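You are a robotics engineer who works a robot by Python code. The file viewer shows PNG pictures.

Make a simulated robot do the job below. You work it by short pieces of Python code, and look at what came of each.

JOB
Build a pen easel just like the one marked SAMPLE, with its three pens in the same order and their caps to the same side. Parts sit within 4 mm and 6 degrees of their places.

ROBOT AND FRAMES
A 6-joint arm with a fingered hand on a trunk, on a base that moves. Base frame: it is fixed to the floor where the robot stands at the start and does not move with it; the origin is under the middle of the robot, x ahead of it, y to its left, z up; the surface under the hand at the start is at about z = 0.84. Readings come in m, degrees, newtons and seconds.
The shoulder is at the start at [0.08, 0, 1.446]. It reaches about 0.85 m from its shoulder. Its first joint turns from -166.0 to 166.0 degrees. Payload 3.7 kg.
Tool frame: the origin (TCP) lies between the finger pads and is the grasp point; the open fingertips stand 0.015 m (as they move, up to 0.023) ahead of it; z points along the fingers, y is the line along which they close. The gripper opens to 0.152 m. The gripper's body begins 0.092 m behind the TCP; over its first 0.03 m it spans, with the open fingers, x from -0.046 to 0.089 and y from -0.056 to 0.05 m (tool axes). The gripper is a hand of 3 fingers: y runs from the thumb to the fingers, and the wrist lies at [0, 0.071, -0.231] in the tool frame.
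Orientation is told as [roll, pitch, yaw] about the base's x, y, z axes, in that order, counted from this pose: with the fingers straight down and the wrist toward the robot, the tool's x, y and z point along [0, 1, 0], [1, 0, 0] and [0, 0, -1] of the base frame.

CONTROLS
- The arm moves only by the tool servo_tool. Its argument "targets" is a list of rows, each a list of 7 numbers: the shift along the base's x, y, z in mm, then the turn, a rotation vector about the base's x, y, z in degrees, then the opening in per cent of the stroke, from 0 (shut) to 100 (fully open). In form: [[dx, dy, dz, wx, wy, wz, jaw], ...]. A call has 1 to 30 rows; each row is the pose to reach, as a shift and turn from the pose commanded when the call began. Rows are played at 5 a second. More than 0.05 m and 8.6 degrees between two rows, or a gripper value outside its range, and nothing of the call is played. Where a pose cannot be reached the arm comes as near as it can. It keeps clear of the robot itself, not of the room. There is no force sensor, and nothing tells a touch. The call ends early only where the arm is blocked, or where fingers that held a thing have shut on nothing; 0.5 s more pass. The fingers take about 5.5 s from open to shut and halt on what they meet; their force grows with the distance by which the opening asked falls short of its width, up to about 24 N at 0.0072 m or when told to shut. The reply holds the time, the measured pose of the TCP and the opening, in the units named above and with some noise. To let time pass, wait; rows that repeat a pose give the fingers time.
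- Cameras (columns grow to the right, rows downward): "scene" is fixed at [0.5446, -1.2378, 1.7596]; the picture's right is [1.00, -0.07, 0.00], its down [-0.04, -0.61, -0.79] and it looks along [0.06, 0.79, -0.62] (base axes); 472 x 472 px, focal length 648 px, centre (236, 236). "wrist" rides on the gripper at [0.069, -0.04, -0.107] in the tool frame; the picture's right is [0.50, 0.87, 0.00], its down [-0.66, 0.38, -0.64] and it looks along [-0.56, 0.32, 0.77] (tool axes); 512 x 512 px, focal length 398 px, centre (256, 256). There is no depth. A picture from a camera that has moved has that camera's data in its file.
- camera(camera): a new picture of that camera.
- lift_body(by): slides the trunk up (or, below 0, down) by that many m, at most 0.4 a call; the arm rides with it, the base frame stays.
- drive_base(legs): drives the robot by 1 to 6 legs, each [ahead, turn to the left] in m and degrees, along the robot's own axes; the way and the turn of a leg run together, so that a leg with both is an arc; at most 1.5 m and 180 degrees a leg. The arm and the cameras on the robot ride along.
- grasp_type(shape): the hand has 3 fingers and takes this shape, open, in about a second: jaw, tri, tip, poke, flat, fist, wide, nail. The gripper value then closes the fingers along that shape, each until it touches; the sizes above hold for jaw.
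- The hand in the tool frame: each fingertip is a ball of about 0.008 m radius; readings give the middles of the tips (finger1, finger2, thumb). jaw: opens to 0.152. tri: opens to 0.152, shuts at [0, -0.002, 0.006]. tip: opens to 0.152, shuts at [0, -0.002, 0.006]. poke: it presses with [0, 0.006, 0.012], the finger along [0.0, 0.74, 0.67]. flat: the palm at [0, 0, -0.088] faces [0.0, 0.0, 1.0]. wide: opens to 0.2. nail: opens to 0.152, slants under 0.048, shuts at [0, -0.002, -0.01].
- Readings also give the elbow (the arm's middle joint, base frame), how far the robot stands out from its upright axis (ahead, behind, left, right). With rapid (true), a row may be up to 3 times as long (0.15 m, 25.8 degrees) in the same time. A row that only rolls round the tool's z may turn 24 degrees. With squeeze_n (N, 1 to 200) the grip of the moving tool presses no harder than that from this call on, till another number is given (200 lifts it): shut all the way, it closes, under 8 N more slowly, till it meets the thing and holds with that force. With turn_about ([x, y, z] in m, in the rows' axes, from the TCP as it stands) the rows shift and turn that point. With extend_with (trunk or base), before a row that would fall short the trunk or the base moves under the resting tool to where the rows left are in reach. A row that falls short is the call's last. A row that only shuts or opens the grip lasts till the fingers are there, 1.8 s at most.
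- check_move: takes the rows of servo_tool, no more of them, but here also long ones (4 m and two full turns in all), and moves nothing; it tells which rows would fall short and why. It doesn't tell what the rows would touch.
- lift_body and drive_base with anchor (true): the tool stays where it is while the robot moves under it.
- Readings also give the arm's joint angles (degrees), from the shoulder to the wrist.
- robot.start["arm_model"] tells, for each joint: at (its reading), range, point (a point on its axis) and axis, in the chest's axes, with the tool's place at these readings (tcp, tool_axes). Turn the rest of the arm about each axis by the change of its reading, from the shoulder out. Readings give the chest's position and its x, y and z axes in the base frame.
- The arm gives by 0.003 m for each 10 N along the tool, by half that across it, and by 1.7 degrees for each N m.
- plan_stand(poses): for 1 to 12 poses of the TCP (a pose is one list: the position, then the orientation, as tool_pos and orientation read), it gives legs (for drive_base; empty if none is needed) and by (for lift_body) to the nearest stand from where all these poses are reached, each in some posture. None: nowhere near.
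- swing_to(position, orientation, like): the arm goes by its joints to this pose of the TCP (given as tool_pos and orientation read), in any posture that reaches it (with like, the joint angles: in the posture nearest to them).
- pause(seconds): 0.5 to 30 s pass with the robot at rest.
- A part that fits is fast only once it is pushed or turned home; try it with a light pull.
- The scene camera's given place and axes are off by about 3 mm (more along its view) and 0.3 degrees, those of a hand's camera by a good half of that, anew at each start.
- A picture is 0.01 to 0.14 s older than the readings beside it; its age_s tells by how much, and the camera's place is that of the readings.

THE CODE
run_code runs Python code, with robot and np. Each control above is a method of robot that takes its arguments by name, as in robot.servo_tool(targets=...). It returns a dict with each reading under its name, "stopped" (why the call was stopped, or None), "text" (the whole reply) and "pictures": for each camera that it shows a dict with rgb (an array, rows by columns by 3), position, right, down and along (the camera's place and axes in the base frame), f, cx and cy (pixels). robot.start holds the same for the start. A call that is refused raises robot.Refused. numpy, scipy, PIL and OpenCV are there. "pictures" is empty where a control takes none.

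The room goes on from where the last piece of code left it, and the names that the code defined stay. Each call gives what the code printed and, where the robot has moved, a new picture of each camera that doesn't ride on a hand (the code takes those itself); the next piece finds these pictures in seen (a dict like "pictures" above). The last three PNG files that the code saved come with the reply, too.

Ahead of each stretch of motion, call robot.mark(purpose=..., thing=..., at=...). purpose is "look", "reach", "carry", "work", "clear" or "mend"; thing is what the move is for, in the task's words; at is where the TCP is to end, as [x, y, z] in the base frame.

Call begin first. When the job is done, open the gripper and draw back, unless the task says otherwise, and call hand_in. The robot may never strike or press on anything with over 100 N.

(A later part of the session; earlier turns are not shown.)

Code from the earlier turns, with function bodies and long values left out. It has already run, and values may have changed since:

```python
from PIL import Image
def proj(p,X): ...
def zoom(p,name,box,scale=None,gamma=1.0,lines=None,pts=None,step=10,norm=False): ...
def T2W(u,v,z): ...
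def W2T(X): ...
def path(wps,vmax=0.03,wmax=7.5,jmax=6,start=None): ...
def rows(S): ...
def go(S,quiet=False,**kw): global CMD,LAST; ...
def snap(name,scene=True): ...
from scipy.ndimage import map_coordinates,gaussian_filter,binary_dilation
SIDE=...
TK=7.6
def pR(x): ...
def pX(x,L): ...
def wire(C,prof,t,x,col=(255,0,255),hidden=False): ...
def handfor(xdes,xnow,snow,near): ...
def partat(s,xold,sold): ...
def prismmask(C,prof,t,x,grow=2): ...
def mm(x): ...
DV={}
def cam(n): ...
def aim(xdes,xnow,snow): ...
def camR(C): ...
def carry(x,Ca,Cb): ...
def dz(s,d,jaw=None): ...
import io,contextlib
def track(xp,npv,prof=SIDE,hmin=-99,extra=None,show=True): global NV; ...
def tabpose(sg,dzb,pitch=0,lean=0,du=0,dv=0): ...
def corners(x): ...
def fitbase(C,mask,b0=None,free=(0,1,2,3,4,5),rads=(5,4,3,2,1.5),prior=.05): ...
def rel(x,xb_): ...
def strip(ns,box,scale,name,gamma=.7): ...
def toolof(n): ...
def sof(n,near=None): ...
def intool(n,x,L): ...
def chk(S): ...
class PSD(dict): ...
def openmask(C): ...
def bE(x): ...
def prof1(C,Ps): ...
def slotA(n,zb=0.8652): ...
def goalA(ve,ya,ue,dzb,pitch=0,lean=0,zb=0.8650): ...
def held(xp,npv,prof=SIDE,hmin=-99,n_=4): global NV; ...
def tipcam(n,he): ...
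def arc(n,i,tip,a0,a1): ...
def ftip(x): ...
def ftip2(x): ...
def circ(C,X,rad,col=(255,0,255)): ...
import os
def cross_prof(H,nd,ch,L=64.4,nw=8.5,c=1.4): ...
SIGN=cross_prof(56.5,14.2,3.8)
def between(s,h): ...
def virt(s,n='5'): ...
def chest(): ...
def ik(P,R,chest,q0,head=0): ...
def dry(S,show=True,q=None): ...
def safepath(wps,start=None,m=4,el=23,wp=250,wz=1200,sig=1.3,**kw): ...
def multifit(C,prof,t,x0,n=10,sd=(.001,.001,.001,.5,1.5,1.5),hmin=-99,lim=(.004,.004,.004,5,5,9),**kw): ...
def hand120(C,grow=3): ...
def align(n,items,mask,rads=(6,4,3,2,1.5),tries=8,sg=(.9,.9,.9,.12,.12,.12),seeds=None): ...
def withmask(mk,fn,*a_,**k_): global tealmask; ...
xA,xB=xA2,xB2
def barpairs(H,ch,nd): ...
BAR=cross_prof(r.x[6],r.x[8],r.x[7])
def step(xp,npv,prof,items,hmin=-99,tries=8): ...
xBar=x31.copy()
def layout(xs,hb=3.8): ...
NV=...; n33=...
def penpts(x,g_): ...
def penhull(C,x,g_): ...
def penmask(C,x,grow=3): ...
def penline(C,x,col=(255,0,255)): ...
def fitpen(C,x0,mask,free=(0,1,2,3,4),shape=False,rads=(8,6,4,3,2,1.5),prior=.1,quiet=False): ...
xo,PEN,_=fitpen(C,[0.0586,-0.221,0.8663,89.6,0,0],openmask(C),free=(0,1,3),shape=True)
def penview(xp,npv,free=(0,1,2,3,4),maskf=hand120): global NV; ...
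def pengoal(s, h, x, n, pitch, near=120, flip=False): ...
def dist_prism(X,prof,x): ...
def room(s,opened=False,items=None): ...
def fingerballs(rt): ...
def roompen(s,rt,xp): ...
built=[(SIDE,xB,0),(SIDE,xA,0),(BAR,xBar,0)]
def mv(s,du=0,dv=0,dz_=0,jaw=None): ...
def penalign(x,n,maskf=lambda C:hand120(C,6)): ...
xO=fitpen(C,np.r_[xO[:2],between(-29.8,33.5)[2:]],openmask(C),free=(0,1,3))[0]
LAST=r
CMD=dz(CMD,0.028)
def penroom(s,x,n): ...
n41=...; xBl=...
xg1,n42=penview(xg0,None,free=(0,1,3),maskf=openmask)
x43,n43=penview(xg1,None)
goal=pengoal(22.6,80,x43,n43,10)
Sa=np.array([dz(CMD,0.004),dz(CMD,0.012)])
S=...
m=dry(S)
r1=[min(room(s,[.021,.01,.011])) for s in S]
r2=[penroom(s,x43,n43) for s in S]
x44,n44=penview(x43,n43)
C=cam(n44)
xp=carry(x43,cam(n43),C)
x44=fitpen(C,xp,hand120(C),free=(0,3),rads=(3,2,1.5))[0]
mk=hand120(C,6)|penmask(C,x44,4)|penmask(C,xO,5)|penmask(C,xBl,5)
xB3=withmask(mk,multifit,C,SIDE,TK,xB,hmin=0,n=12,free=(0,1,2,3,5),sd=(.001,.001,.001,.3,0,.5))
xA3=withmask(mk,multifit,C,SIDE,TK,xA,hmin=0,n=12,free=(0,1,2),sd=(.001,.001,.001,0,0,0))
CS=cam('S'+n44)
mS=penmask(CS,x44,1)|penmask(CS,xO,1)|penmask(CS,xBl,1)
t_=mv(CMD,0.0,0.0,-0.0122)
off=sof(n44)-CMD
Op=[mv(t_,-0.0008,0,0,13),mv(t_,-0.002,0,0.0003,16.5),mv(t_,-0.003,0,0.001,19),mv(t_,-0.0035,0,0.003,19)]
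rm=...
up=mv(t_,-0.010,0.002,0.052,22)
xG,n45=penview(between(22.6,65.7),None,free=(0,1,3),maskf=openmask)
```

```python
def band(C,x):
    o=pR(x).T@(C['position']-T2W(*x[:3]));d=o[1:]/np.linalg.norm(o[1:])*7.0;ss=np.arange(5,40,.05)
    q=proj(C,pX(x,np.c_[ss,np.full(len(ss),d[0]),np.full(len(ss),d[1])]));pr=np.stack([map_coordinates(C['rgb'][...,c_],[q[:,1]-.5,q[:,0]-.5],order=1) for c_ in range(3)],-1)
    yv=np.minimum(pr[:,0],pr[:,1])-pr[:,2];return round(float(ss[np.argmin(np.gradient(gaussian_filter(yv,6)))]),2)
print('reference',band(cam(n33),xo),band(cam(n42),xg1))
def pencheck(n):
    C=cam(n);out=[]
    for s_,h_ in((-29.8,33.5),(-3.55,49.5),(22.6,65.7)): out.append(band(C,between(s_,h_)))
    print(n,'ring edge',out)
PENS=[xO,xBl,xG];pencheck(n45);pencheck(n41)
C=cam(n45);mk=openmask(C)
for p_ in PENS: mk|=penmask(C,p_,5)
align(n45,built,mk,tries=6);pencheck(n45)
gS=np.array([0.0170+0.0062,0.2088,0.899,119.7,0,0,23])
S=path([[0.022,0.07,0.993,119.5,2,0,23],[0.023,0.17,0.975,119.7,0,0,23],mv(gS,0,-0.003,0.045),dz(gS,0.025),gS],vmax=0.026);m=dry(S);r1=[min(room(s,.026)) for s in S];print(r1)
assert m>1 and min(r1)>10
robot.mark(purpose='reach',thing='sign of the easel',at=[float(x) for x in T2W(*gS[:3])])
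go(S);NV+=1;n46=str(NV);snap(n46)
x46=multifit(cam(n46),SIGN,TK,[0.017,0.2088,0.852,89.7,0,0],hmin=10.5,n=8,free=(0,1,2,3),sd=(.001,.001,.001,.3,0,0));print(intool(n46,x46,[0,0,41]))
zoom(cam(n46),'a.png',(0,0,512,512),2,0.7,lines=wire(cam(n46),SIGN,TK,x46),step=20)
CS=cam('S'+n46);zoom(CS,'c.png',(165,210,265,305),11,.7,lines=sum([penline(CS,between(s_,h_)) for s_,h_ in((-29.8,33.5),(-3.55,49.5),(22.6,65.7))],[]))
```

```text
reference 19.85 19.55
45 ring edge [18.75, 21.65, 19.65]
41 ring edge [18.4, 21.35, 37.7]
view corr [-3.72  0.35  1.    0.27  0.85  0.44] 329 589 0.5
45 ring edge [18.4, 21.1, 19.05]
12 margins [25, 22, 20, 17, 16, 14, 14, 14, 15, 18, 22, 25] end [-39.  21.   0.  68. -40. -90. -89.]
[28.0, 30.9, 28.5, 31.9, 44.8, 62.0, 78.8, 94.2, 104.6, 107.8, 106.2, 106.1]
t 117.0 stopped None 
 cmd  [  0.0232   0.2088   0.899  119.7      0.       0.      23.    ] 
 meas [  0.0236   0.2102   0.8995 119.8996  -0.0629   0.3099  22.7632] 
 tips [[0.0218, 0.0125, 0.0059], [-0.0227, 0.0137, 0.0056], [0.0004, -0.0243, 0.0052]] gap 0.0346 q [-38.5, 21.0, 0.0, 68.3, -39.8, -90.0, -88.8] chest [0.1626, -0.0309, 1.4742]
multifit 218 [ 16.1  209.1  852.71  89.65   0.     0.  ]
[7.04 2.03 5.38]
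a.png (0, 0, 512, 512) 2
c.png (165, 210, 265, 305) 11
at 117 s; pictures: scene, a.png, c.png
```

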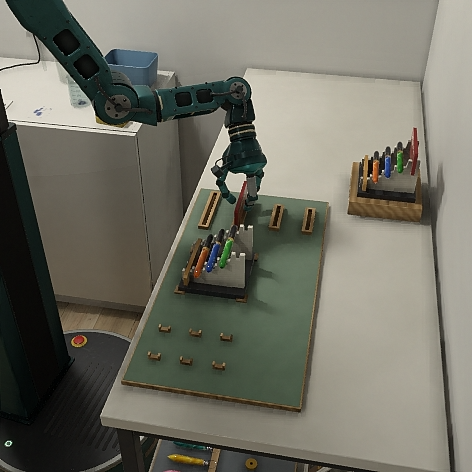

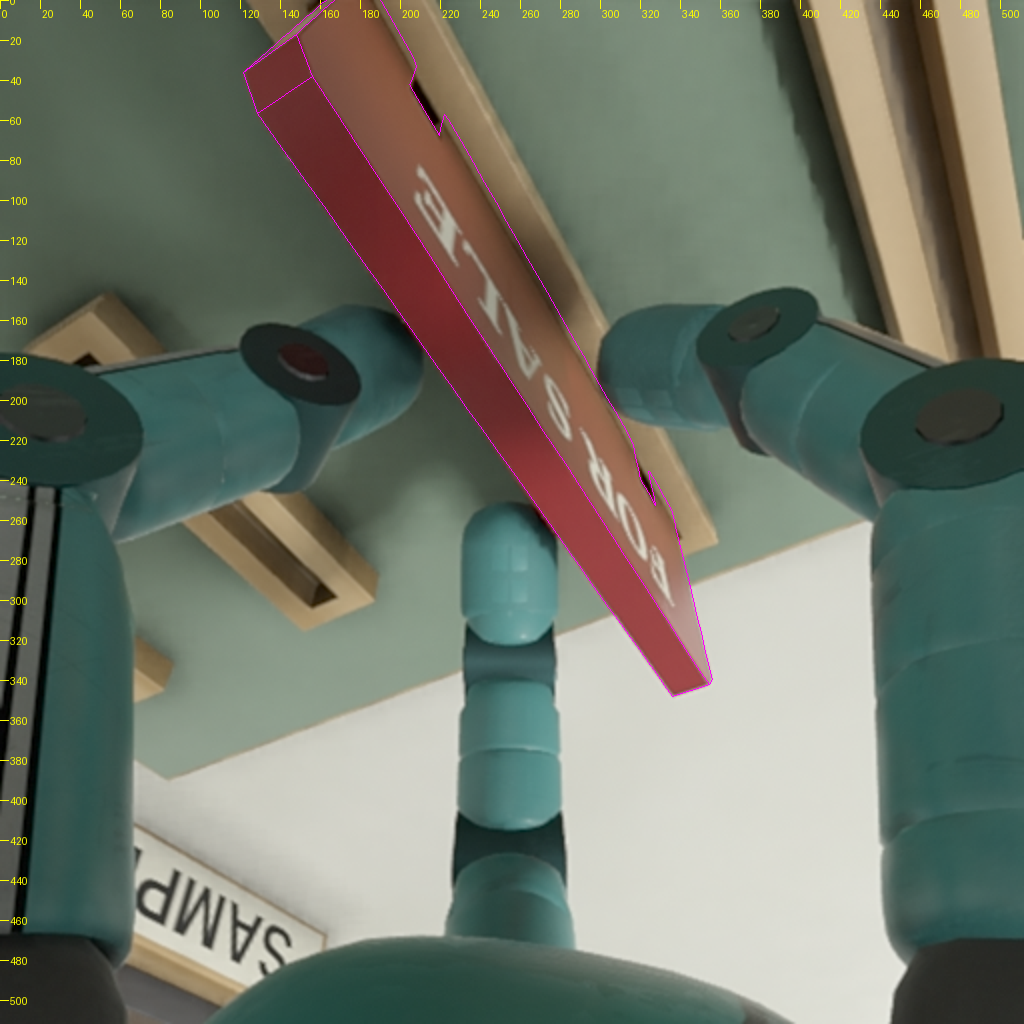

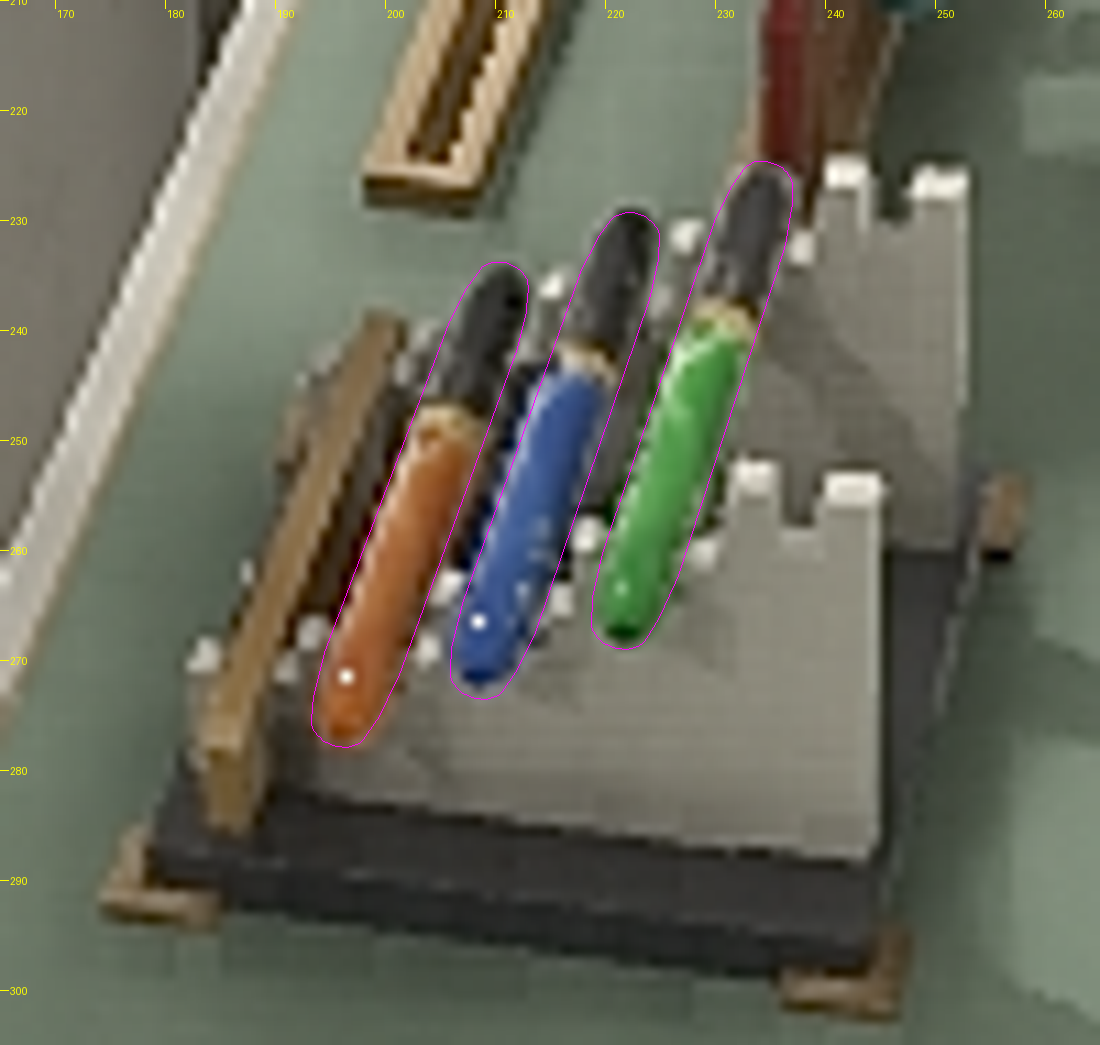

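```python
t_=mv(CMD,-0.0005,-0.001,0,20)
go([t_,dz(t_,0,0)],squeeze_n=12)
x47,n47=held(x46,n46,SIGN,hmin=10.5,n_=6);print(intool(n47,x47,[0,0,41]))
zoom(cam(n47),'b.png',(0,0,512,512),2,0.7,lines=wire(cam(n47),SIGN,TK,x47),step=20)
goal=handfor(between(50.7,92),x47,sof(n47),120);print(goal)
assert abs(goal[4])<7 and abs(goal[5])<3 and 0.006<LAST['finger_gap']<0.015
Sa=np.array([dz(CMD,0.004),dz(CMD,0.011),dz(CMD,0.022)])
S=np.vstack([Sa,path([[0.028,0.203,0.96,119.7,0,0,0],[0.05,0.15,1.012,119.6,goal[4]*.7,0,0],[goal[0],0.07,goal[2]+0.016,goal[3],goal[4],goal[5],0],mv(goal,0,0.008,0.011),goal],start=Sa[-1],vmax=0.024)]);m=dry(S)
def signroom(s):
    X=pX(partat(s,x47,sof(n47)),np.c_[np.linspace(-64,64,60),np.zeros(60),np.zeros(60)]);return round(float(min(dist_prism(X,SIDE,xB).min(),dist_prism(X,SIDE,xA).min())))
r2=[signroom(s) for s in S];print(r2);tx=robot.check_move(targets=rows(S))['text']
assert m>1 and min(r2)>4 and 'every row' in tx
robot.mark(purpose='carry',thing='sign of the easel',at=[float(x) for x in T2W(goal[0],goal[1],goal[2]-0.034)])
go(S)
x48,n48=held(x47,n47,SIGN,n_=10);print(intool(n48,x48,[0,0,41]))
C=cam(n48);zoom(C,'a.png',(0,0,512,470),2.2,0.8,lines=wire(C,SIGN,TK,x48)+wire(C,SIDE,TK,xA,(0,255,255))+wire(C,SIDE,TK,xB,(0,255,255)),step=20)
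zoom(C,'c.png',(100,0,280,150),6,0.7)
```

```text
t 119.0 stopped None 
 cmd  [  0.0227   0.2078   0.899  119.7      0.       0.       0.    ] 
 meas [  0.0229   0.2075   0.8982 119.8996   0.0238   0.3598   4.1447] 
 tips [[0.014, 0.0079, 0.0056], [-0.006, 0.0028, 0.005], [0.0005, -0.0065, 0.0038]] gap 0.0063 q [-38.4, 20.7, 0.0, 68.8, -39.8, -90.1, -89.0] chest [0.1623, -0.031, 1.4742]
multifit 220 [ 16.74 207.15 853.68  89.63  -0.46  -2.36]
[6.9  2.71 4.26]
b.png (0, 0, 512, 512) 2
[  0.0638  -0.0044   1.0014 119.5286  -2.3454  -0.1871   0.    ]
16 margins [24, 23, 21, 19, 16, 13, 12, 11, 11, 13, 14, 15, 17, 19, 21, 23] end [  -8.   20.    0.   92.  -34.  -92. -128.]
[99, 99, 99, 98, 95, 87, 73, 56, 37, 22, 21, 22, 22, 21, 17, 7]
t 122.7 stopped None 
 cmd  [  0.0638  -0.0044   1.0014 119.5286  -2.3454  -0.1871   0.    ] 
 meas [  0.0633  -0.0048   0.9991 120.1202  -2.2317  -0.1383   3.8158] 
 tips [[0.014, 0.0079, 0.0056], [-0.006, 0.0028, 0.005], [0.0001, -0.0068, 0.0053]] gap 0.0058 q [-7.8, 20.0, 0.0, 92.2, -34.0, -91.5, -127.8] chest [0.1624, -0.0309, 1.4742]
multifit 294 [ 57.49  -4.27 954.57  90.22  -1.13  -1.13]
[6.59 2.79 4.92]
a.png (0, 0, 512, 470) 2.2
c.png (100, 0, 280, 150) 6
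at 123 s; pictures: scene, b.png, a.png, c.png
```

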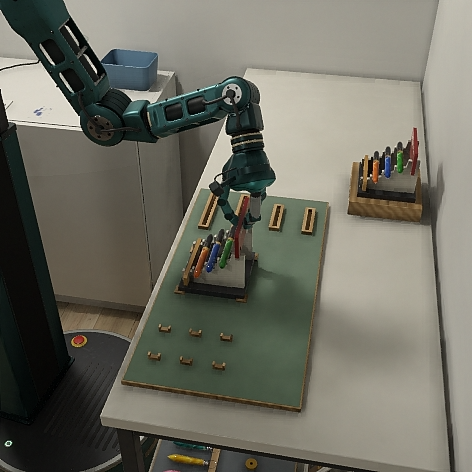

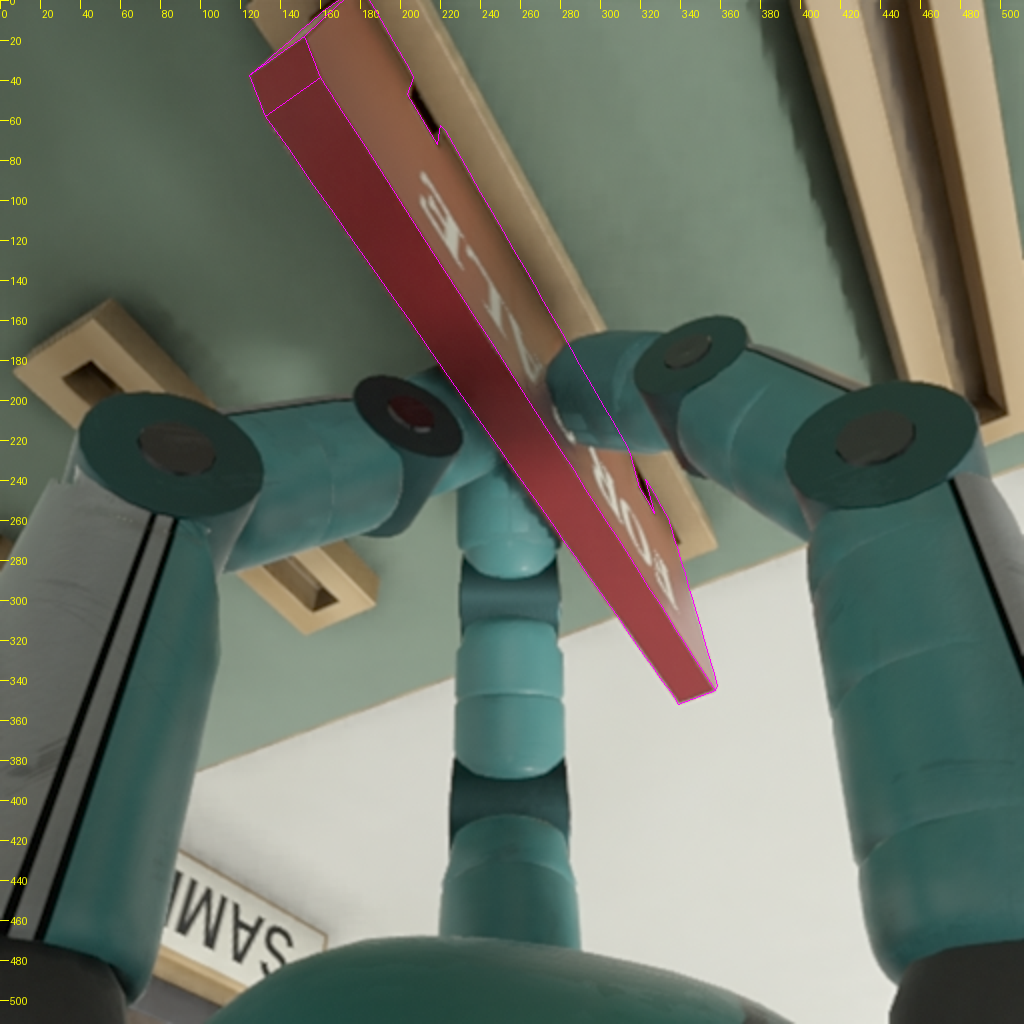

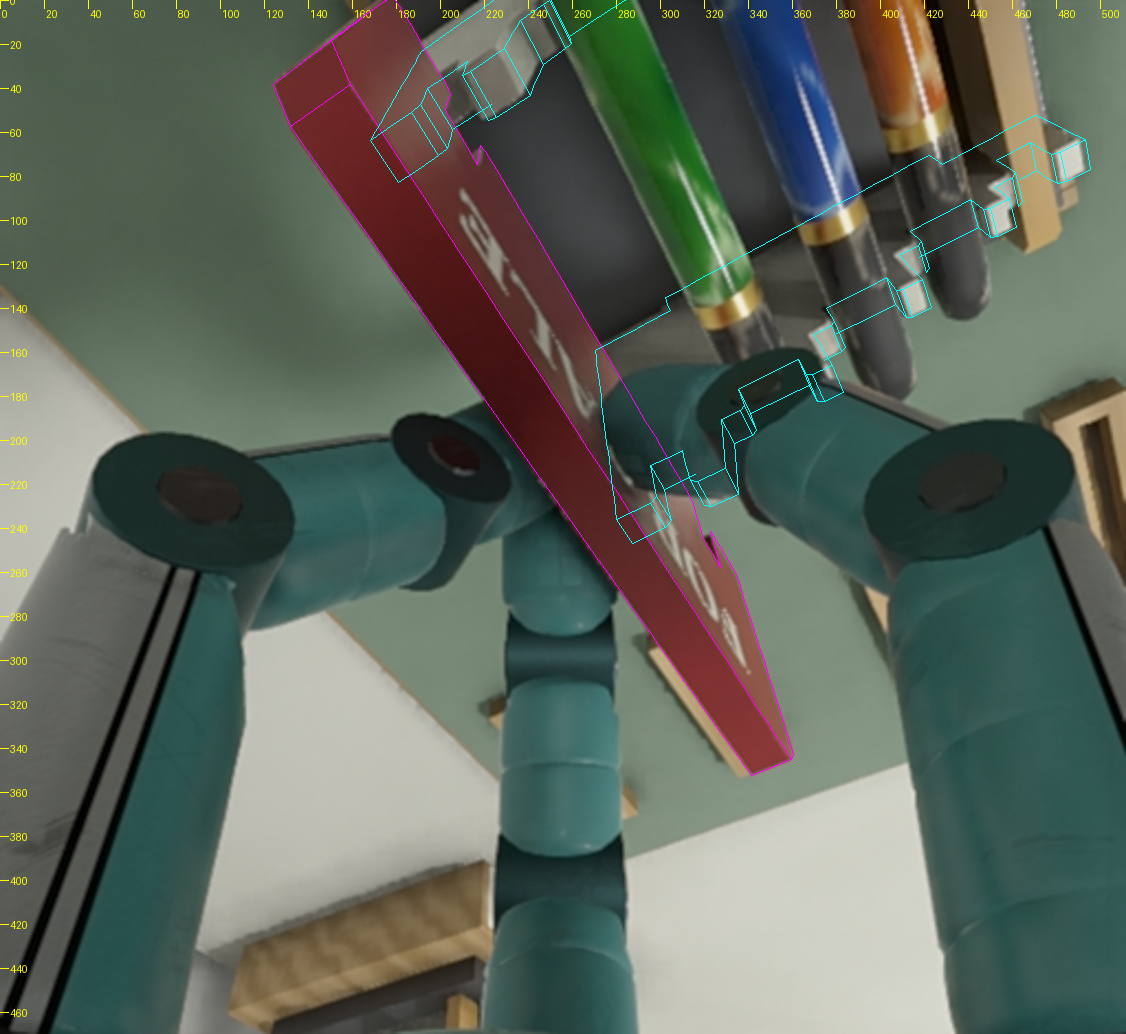

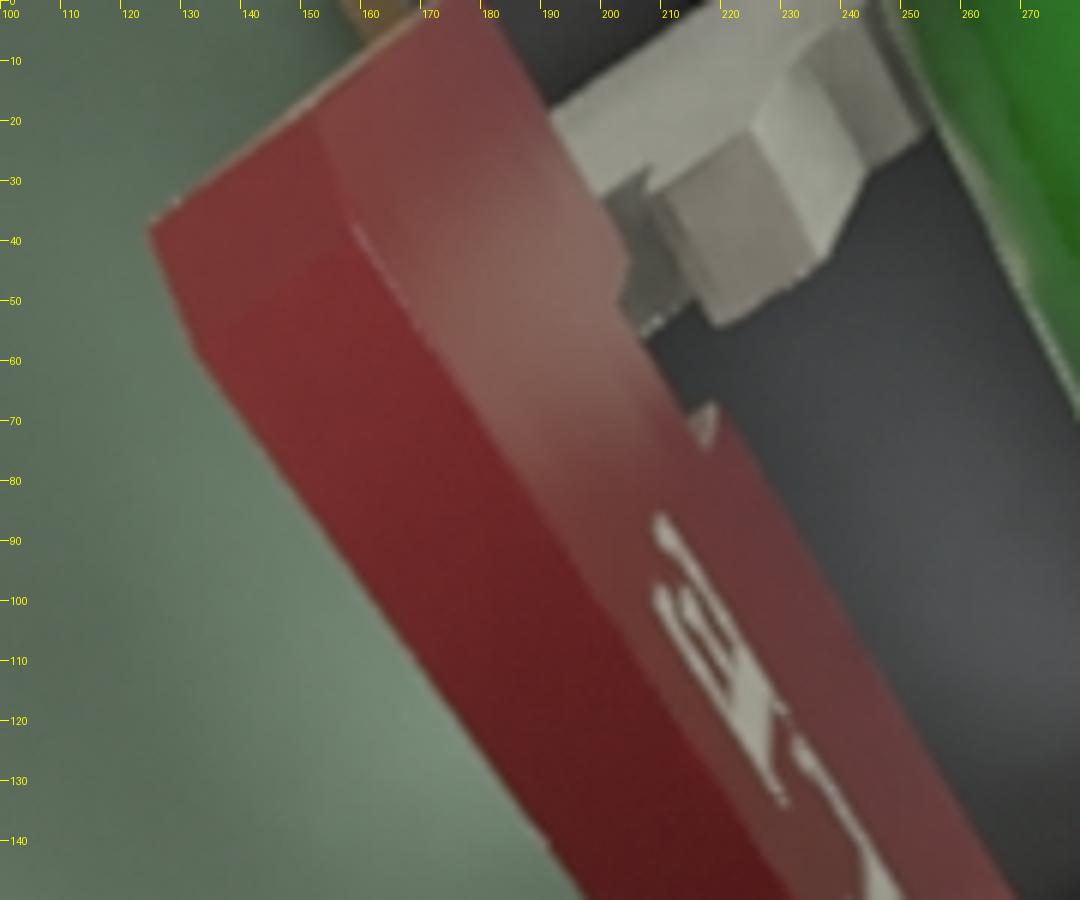

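```python
DV[n45]=np.zeros(6);C=cam(n45);mk=openmask(C)
for p_ in PENS: mk|=penmask(C,p_,4)
xB4=withmask(mk,multifit,C,SIDE,TK,xB,hmin=0,n=12,free=(0,1,3),sd=(.001,.001,0,.3,0,0));xA4=withmask(mk,multifit,C,SIDE,TK,xA,hmin=0,n=12,free=(0,1,3),sd=(.001,.001,0,.3,0,0))
print(W2T(pX(xB4,[50.7,0,80])),W2T(pX(xA4,[50.7,0,80])),W2T(pX(xB,[50.7,0,80])),W2T(pX(xA,[50.7,0,80])))
zoom(C,'b.png',(60,0,512,300),2.5,0.8,lines=wire(C,SIDE,TK,xA4,(0,255,255))+wire(C,SIDE,TK,xB4,(0,255,255)),step=20)
xA,xB=xA4,xB4;sides=[(SIDE,xB,0),(SIDE,xA,0)]
def signalign(x,n,tries=10):
    Cb=cam(n);mk=hand120(Cb)|prismmask(Cb,SIGN,TK,x,3)|prismmask(Cb,BAR,TK,xBar,3)
    for p_ in PENS: mk|=penmask(Cb,p_,3)
    align(n,sides,mk,tries=tries,sg=(.7,.7,.7,.06,.06,.06));x=carry(x,Cb,cam(n));C=cam(n);print('sign',np.round(mm(x),2))
    zoom(C,'a.png',(100,0,512,370),2.7,0.8,lines=wire(C,SIGN,TK,x)+wire(C,SIDE,TK,xA,(0,255,255))+wire(C,SIDE,TK,xB,(0,255,255)),step=20);return x
x48=signalign(x48,n48);print('want',np.round(mm(between(50.7,90)),2))
```

```text
multifit 147 [  4.44 -49.06 864.79  -0.97   0.03   0.17]
multifit 139 [  5.56  41.04 864.19  -0.28   0.12   0.4 ]
[ 0.0552 -0.0502  0.9448] [0.0564 0.0402 0.9441] [ 0.0556 -0.0504  0.9448] [0.057  0.0396 0.9441]
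b.png (60, 0, 512, 300) 2.5
view corr [ 0.75 -0.13  0.52 -0.11  0.34 -0.01] 120 162 0.31
sign [ 56.24  -2.98 954.3   90.43  -1.36  -0.97]
a.png (100, 0, 512, 370) 2.7
want [ 55.81  -5.02 954.42  89.2    0.     0.  ]
at 123 s; pictures: b.png, a.png
```

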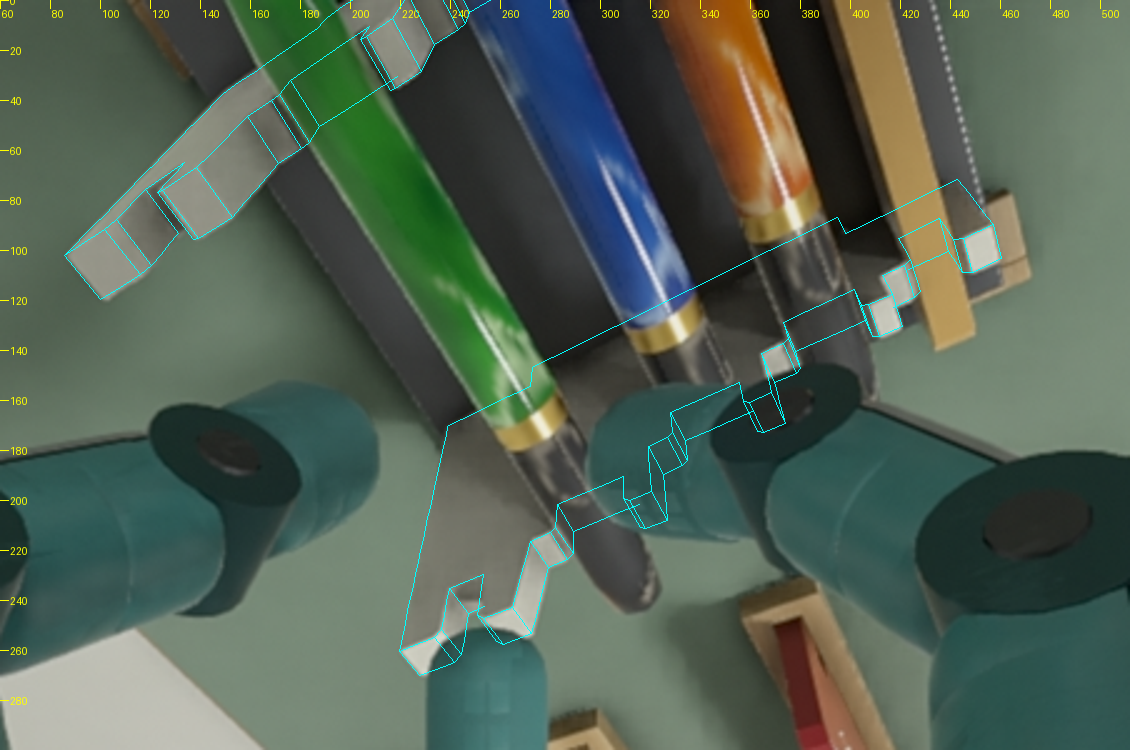

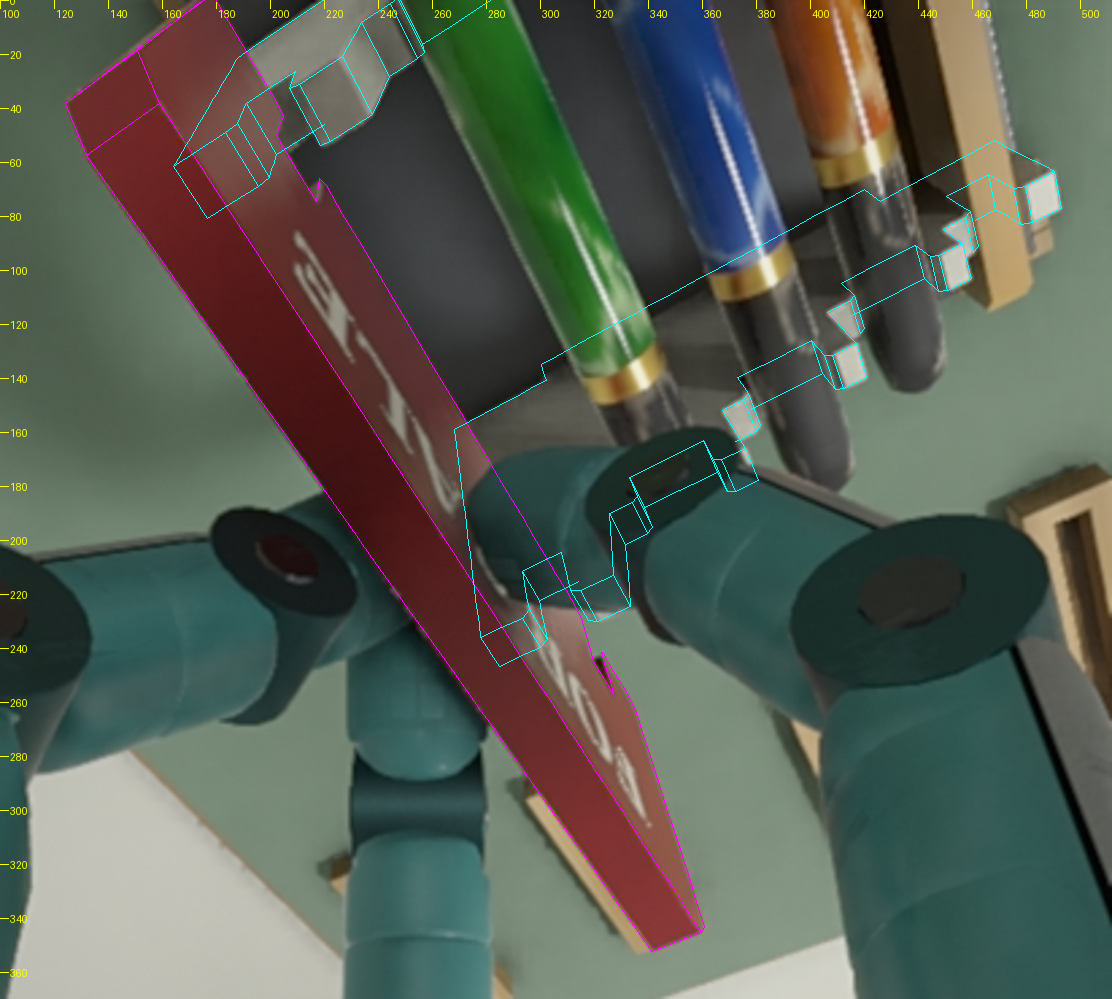

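```python
w_=between(50.7,78);w_[1]+=0.0002;w_[3]+=0.1;w_[4]=-0.2
t_=aim(w_,x48,sof(n48));print(t_-CMD)
go([dz(t_,0.0105),dz(t_,0.0055),t_])
x49,n49=held(x48,n48,SIGN,n_=4);x49=signalign(x49,n49);print('want',np.round(mm(between(50.7,78)),2))
zoom(cam(n49),'b.png',(150,10,270,120),9,0.7);zoom(cam(n49),'c.png',(280,200,380,300),9,0.9)
```

```text
[ 0.0003 -0.001  -0.012  -1.1039 -0.9799 -1.1015  0.    ]
t 123.7 stopped None 
 cmd  [  0.0641  -0.0054   0.9894 118.4247  -3.3253  -1.2886   0.    ] 
 meas [  0.064   -0.0057   0.9889 118.9428  -2.9853  -1.4212   3.8158] 
 tips [[0.014, 0.0079, 0.0056], [-0.006, 0.0028, 0.005], [0.0001, -0.0068, 0.0053]] gap 0.0058 q [-8.4, 20.3, 0.0, 88.9, -35.7, -90.3, -125.7] chest [0.1623, -0.0312, 1.4742]
multifit 283 [ 57.05  -5.89 943.69  89.18   0.07  -0.4 ]
view corr [ 0.56 -0.19  0.79 -0.07  0.29  0.03] 110 152 0.31
sign [ 56.07  -4.72 943.09  89.33  -0.11  -0.22]
a.png (100, 0, 512, 370) 2.7
want [ 55.79  -4.96 942.42  89.21   0.     0.  ]
b.png (150, 10, 270, 120) 9
c.png (280, 200, 380, 300) 9
at 124 s; pictures: scene, a.png, b.png, c.png
```

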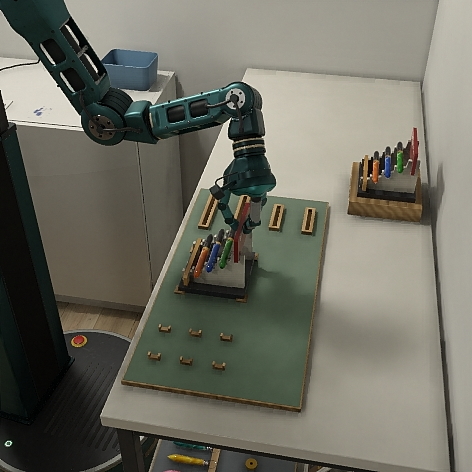

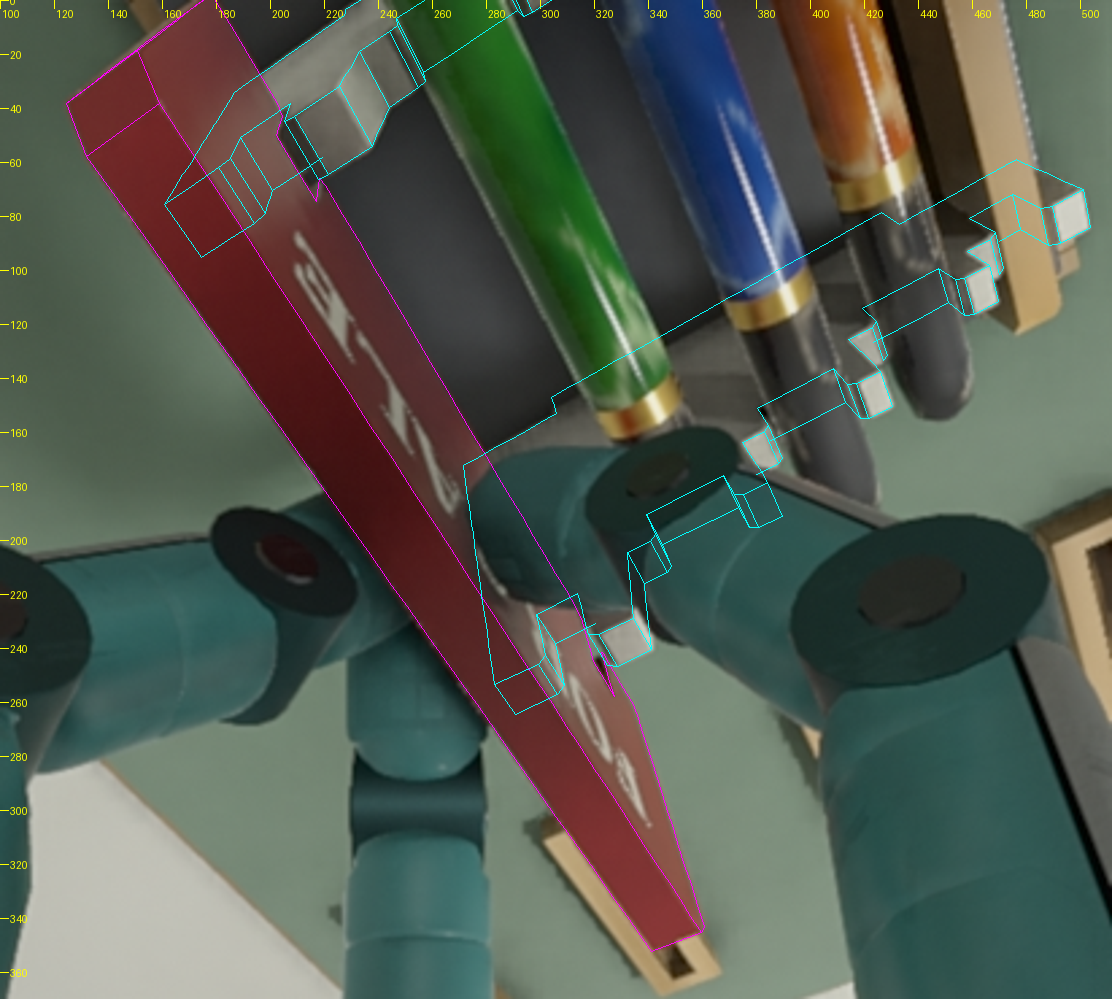

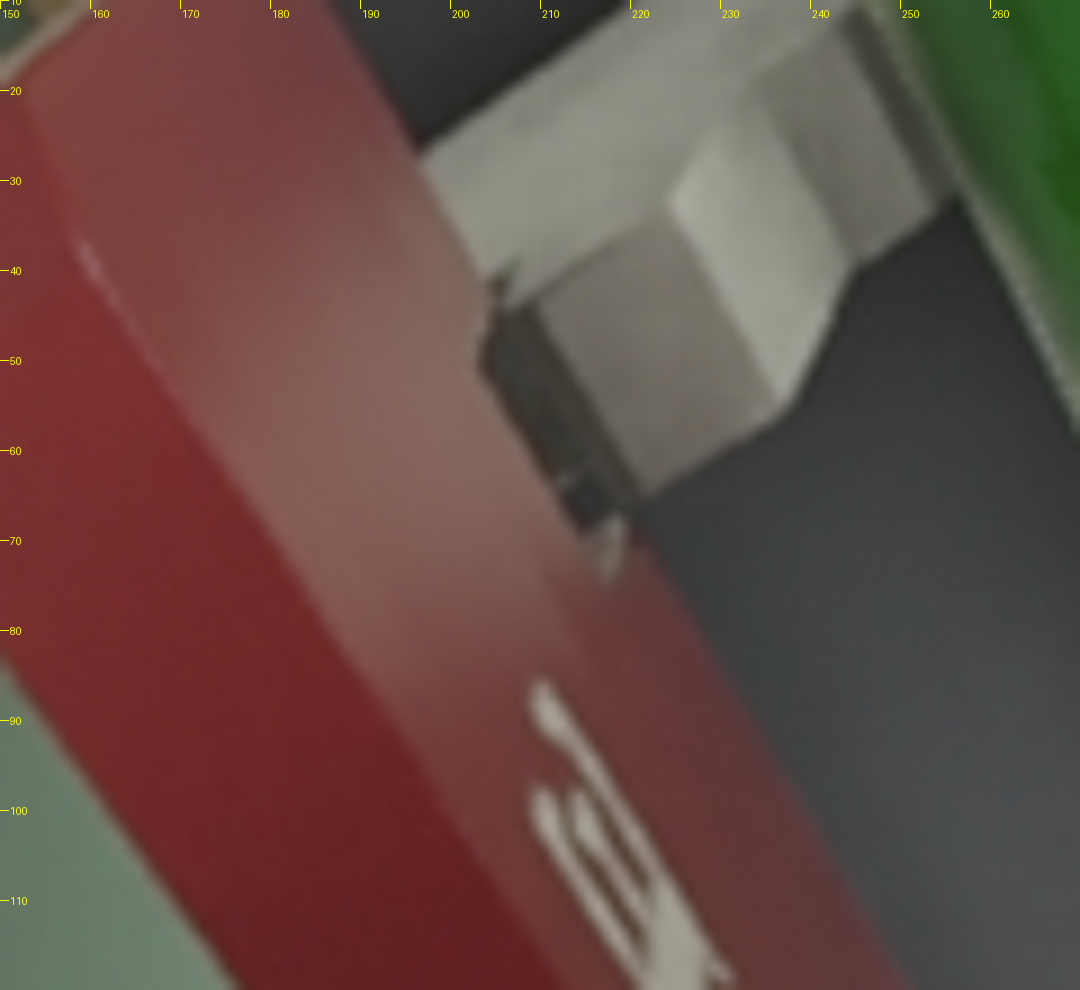

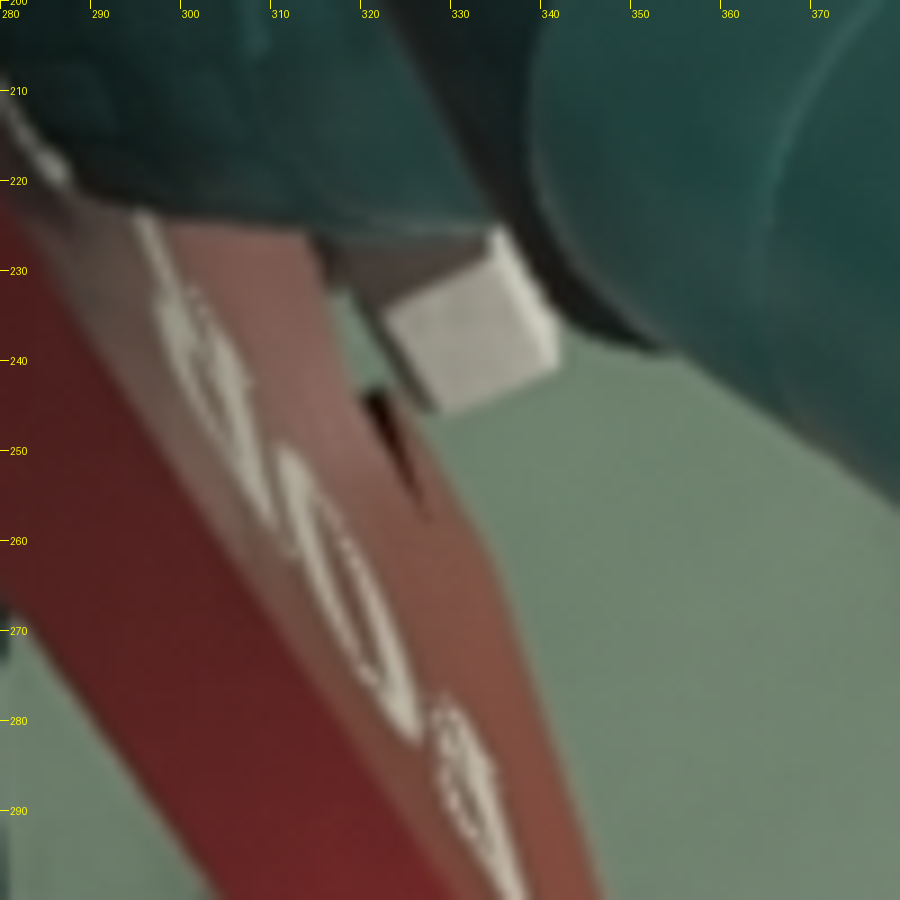

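```python
t_=mv(CMD,-0.0003,-0.0002,0)
robot.mark(purpose='work',thing='sign into the slots of the side plates',at=[float(x) for x in T2W(t_[0],t_[1],t_[2]-0.02)])
go([dz(t_,-d) for d in(0.0025,0.005,0.0075,0.0105)])
x50,n50=held(x49,n49,SIGN,n_=4);x50=signalign(x50,n50,6)
if x50[2]<x49[2]-0.0088:
    go([dz(t_,-d) for d in(0.014,0.0175,0.0205,0.023)])
    x51,n51=held(x50,n50,SIGN,n_=4);x51=signalign(x51,n51,6);print('bottom h',(x51[2]-between(50.7,0)[2])*1000)
CS=cam('S'+str(NV));zoom(CS,'c.png',(165,190,275,305),9,.7,lines=wire(CS,SIGN,TK,between(50.7,58.2),(0,255,255)))
```

```text
t 124.8 stopped None 
 cmd  [  0.0638  -0.0056   0.9789 118.4247  -3.3253  -1.2886   0.    ] 
 meas [  0.0634  -0.0053   0.9799 119.0429  -2.9828  -1.4264   3.8158] 
 tips [[0.014, 0.0079, 0.0056], [-0.006, 0.0028, 0.005], [0.0001, -0.0068, 0.0053]] gap 0.0058 q [-8.4, 19.9, 0.0, 87.5, -35.7, -88.8, -124.6] chest [0.1624, -0.0311, 1.4742]
multifit 273 [ 54.5   -6.8  934.84  89.18   0.99  -0.49]
view corr [-0.71  0.97  1.55 -0.05  0.18 -0.01] 97 135 0.43
sign [ 55.6   -5.33 934.26  89.29   0.87  -0.4 ]
a.png (100, 0, 512, 370) 2.7
t 125.9 stopped None 
 cmd  [  0.0638  -0.0056   0.9664 118.4247  -3.3253  -1.2886   0.    ] 
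 meas [  0.0642  -0.005    0.9677 119.0404  -2.8954  -1.3778   3.8158] 
 tips [[0.014, 0.0079, 0.0056], [-0.006, 0.0028, 0.005], [0.0001, -0.0068, 0.0053]] gap 0.0058 q [-8.4, 19.8, 0.0, 85.2, -35.8, -86.8, -123.2] chest [0.1625, -0.0313, 1.4741]
multifit 241 [ 54.8   -7.07 923.49  89.33   0.22  -0.34]
view corr [-0.15  0.53  1.14 -0.33  0.03  0.15] 83 131 0.58
sign [ 55.79  -5.33 923.31  89.23  -0.12  -0.4 ]
a.png (100, 0, 512, 370) 2.7
bottom h 58.887347382119096
c.png (165, 190, 275, 305) 9
at 126 s; pictures: scene, a.png, c.png
```

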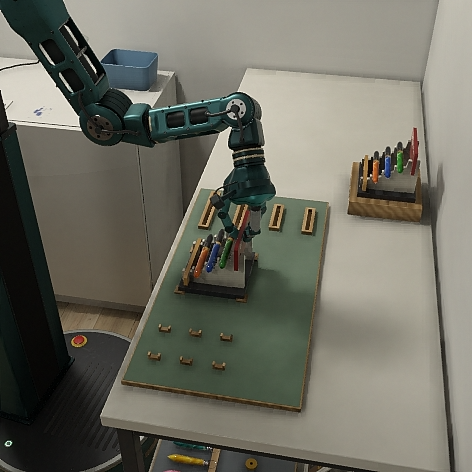

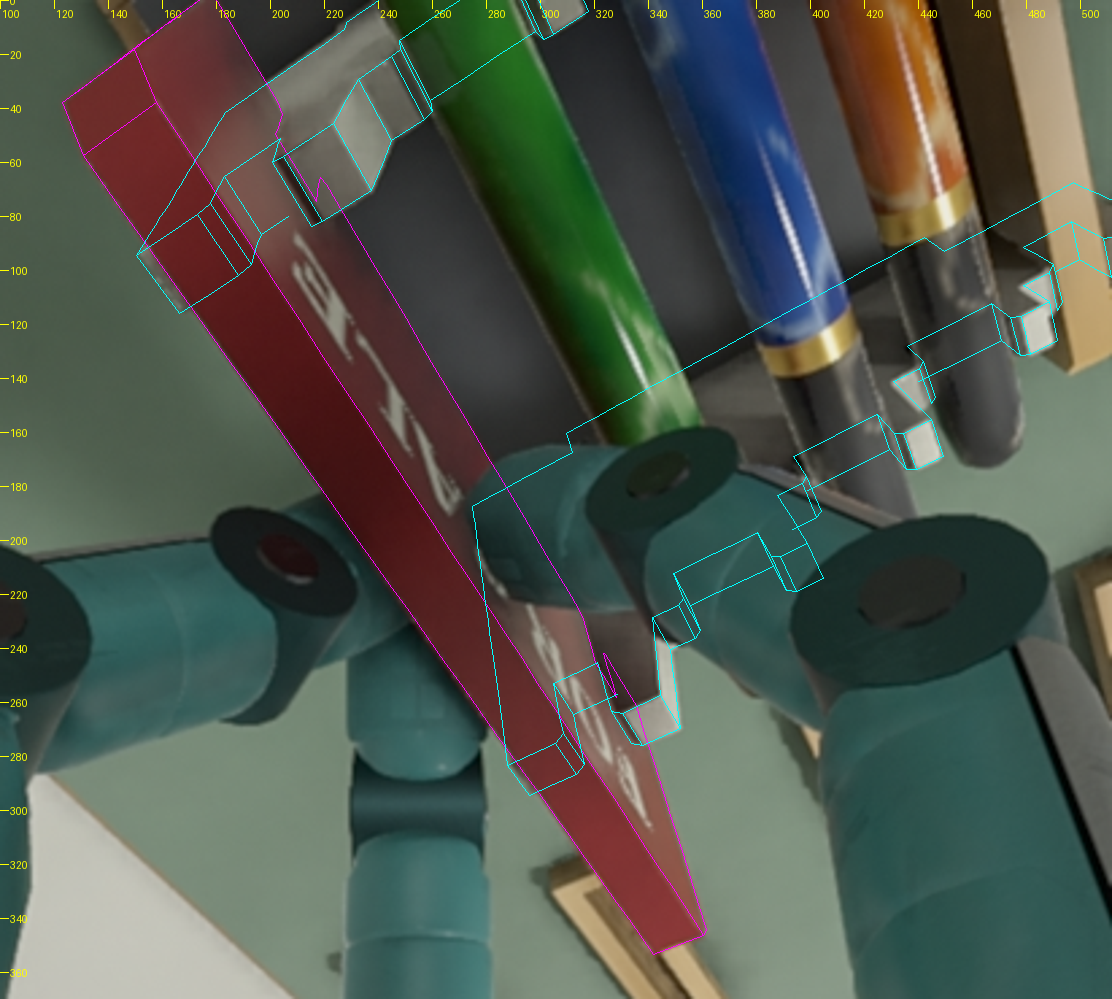

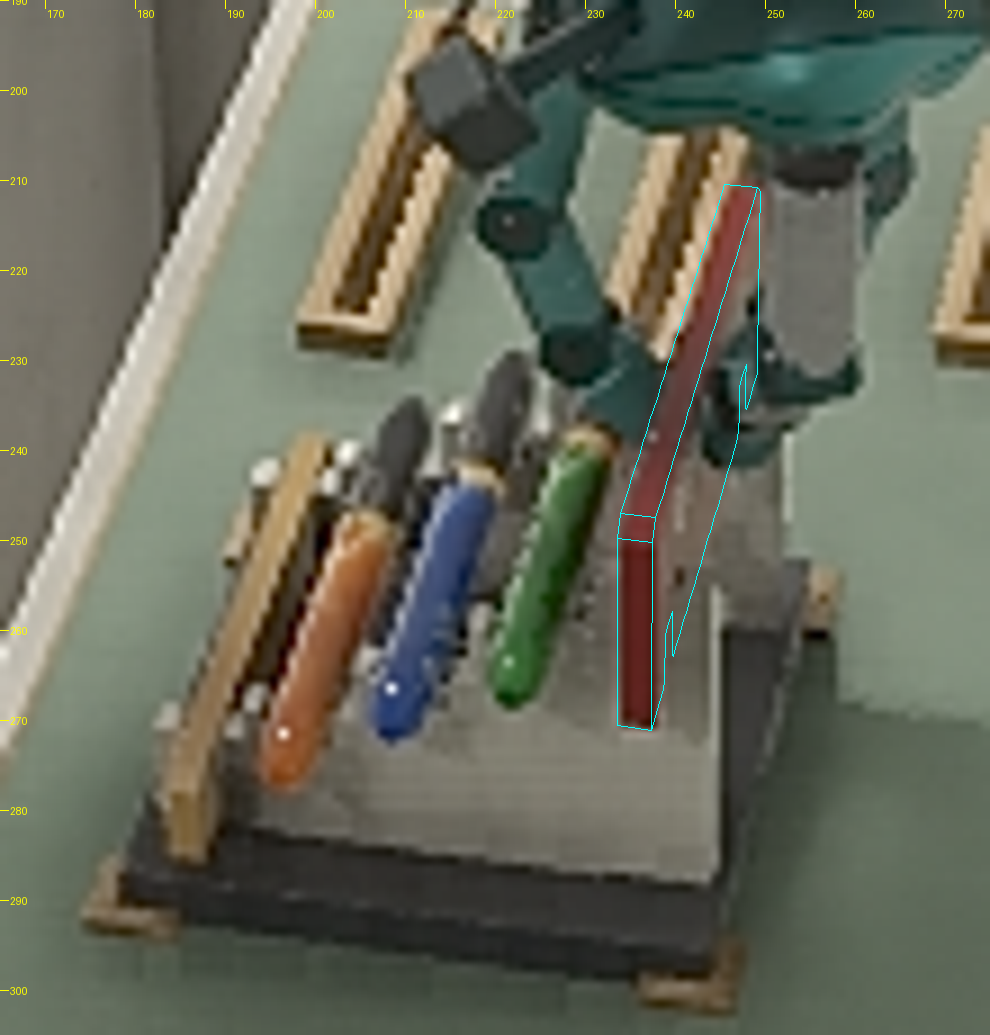

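```python
go([dz(CMD,-0.002)])
x52,n52=held(x51,n51,SIGN,n_=4);x52=signalign(x52,n52,6);hb=(x52[2]-between(50.7,0)[2])*1000;print('bottom h',hb)
assert 57<hb<60.5
op=CMD.copy();op[2]=0.9675;op[0]-=0.0008
Op=[np.r_[(CMD+(op-CMD)*f)[:6],j] for f,j in((.6,12),(1,16),(1,20),(1,23))];Op[-1][2]+=0.004
end=np.array([-0.01,-0.06,1.09,119.5,0,0,75])
Sc=path([[0.061,-0.0055,1.0,118.8,-1,-0.5,27],[0.054,-0.012,1.035,119,0,0,36],end],start=Op[-1],vmax=0.022,jmax=5);m=dry(Sc);assert m>1
robot.mark(purpose='clear',thing='finished pen easel',at=[float(x) for x in T2W(*end[:3])])
go(np.vstack([Op,Sc]));NV+=1;nF=str(NV);snap(nF)
C=cam(nF);zoom(C,'a.png',(0,0,512,512),2,0.8,step=20)
CS=cam('S'+nF);ims=[]
for box,sc_ in(((165,200,270,305),7),((345,118,450,223),7)):
    with contextlib.redirect_stdout(io.StringIO()): zoom(CS,'/tmp/t.png',box,sc_,.7)
    ims.append(np.array(Image.open('/tmp/t.png')))
Image.fromarray(np.hstack(ims)).save('c.png');os.remove('/tmp/t.png')
```

```text
t 126.3 stopped None 
 cmd  [  0.0638  -0.0056   0.9644 118.4247  -3.3253  -1.2886   0.    ] 
 meas [  0.0642  -0.0051   0.9674 119.0392  -2.8469  -1.4652   3.8816] 
 tips [[0.014, 0.0079, 0.0056], [-0.006, 0.0028, 0.005], [0.0001, -0.0068, 0.0053]] gap 0.0059 q [-8.4, 19.8, 0.0, 85.1, -35.8, -86.7, -123.1] chest [0.1624, -0.0312, 1.4741]
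multifit 237 [ 54.77  -7.19 923.59  89.36   0.23  -0.27]
view corr [-0.02  0.64  1.39 -0.29 -0.    0.12] 81 119 0.51
sign [ 55.83  -5.31 923.24  89.25  -0.06  -0.36]
a.png (100, 0, 512, 370) 2.7
bottom h 58.81636019736403
12 margins [26, 23, 20, 18, 16, 14, 13, 11, 10, 9, 9, 9] end [   2.   15.    0.  122.  -31. -106. -146.]
t 130.5 stopped None 
 cmd  [ -0.01  -0.06   1.09 119.5    0.     0.    75.  ] 
 meas [ -0.009   -0.0595   1.0894 119.9002   0.1734   0.0997  72.1053] 
 tips [[0.0567, 0.0318, 0.0072], [-0.056, 0.0317, 0.0072], [0.0002, -0.0646, 0.0057]] gap 0.1096 q [2.0, 15.0, 0.0, 121.8, -30.9, -106.1, -146.5] chest [0.1628, -0.0314, 1.4738]
a.png (0, 0, 512, 512) 2
at 130 s; pictures: scene, a.png, c.png
```

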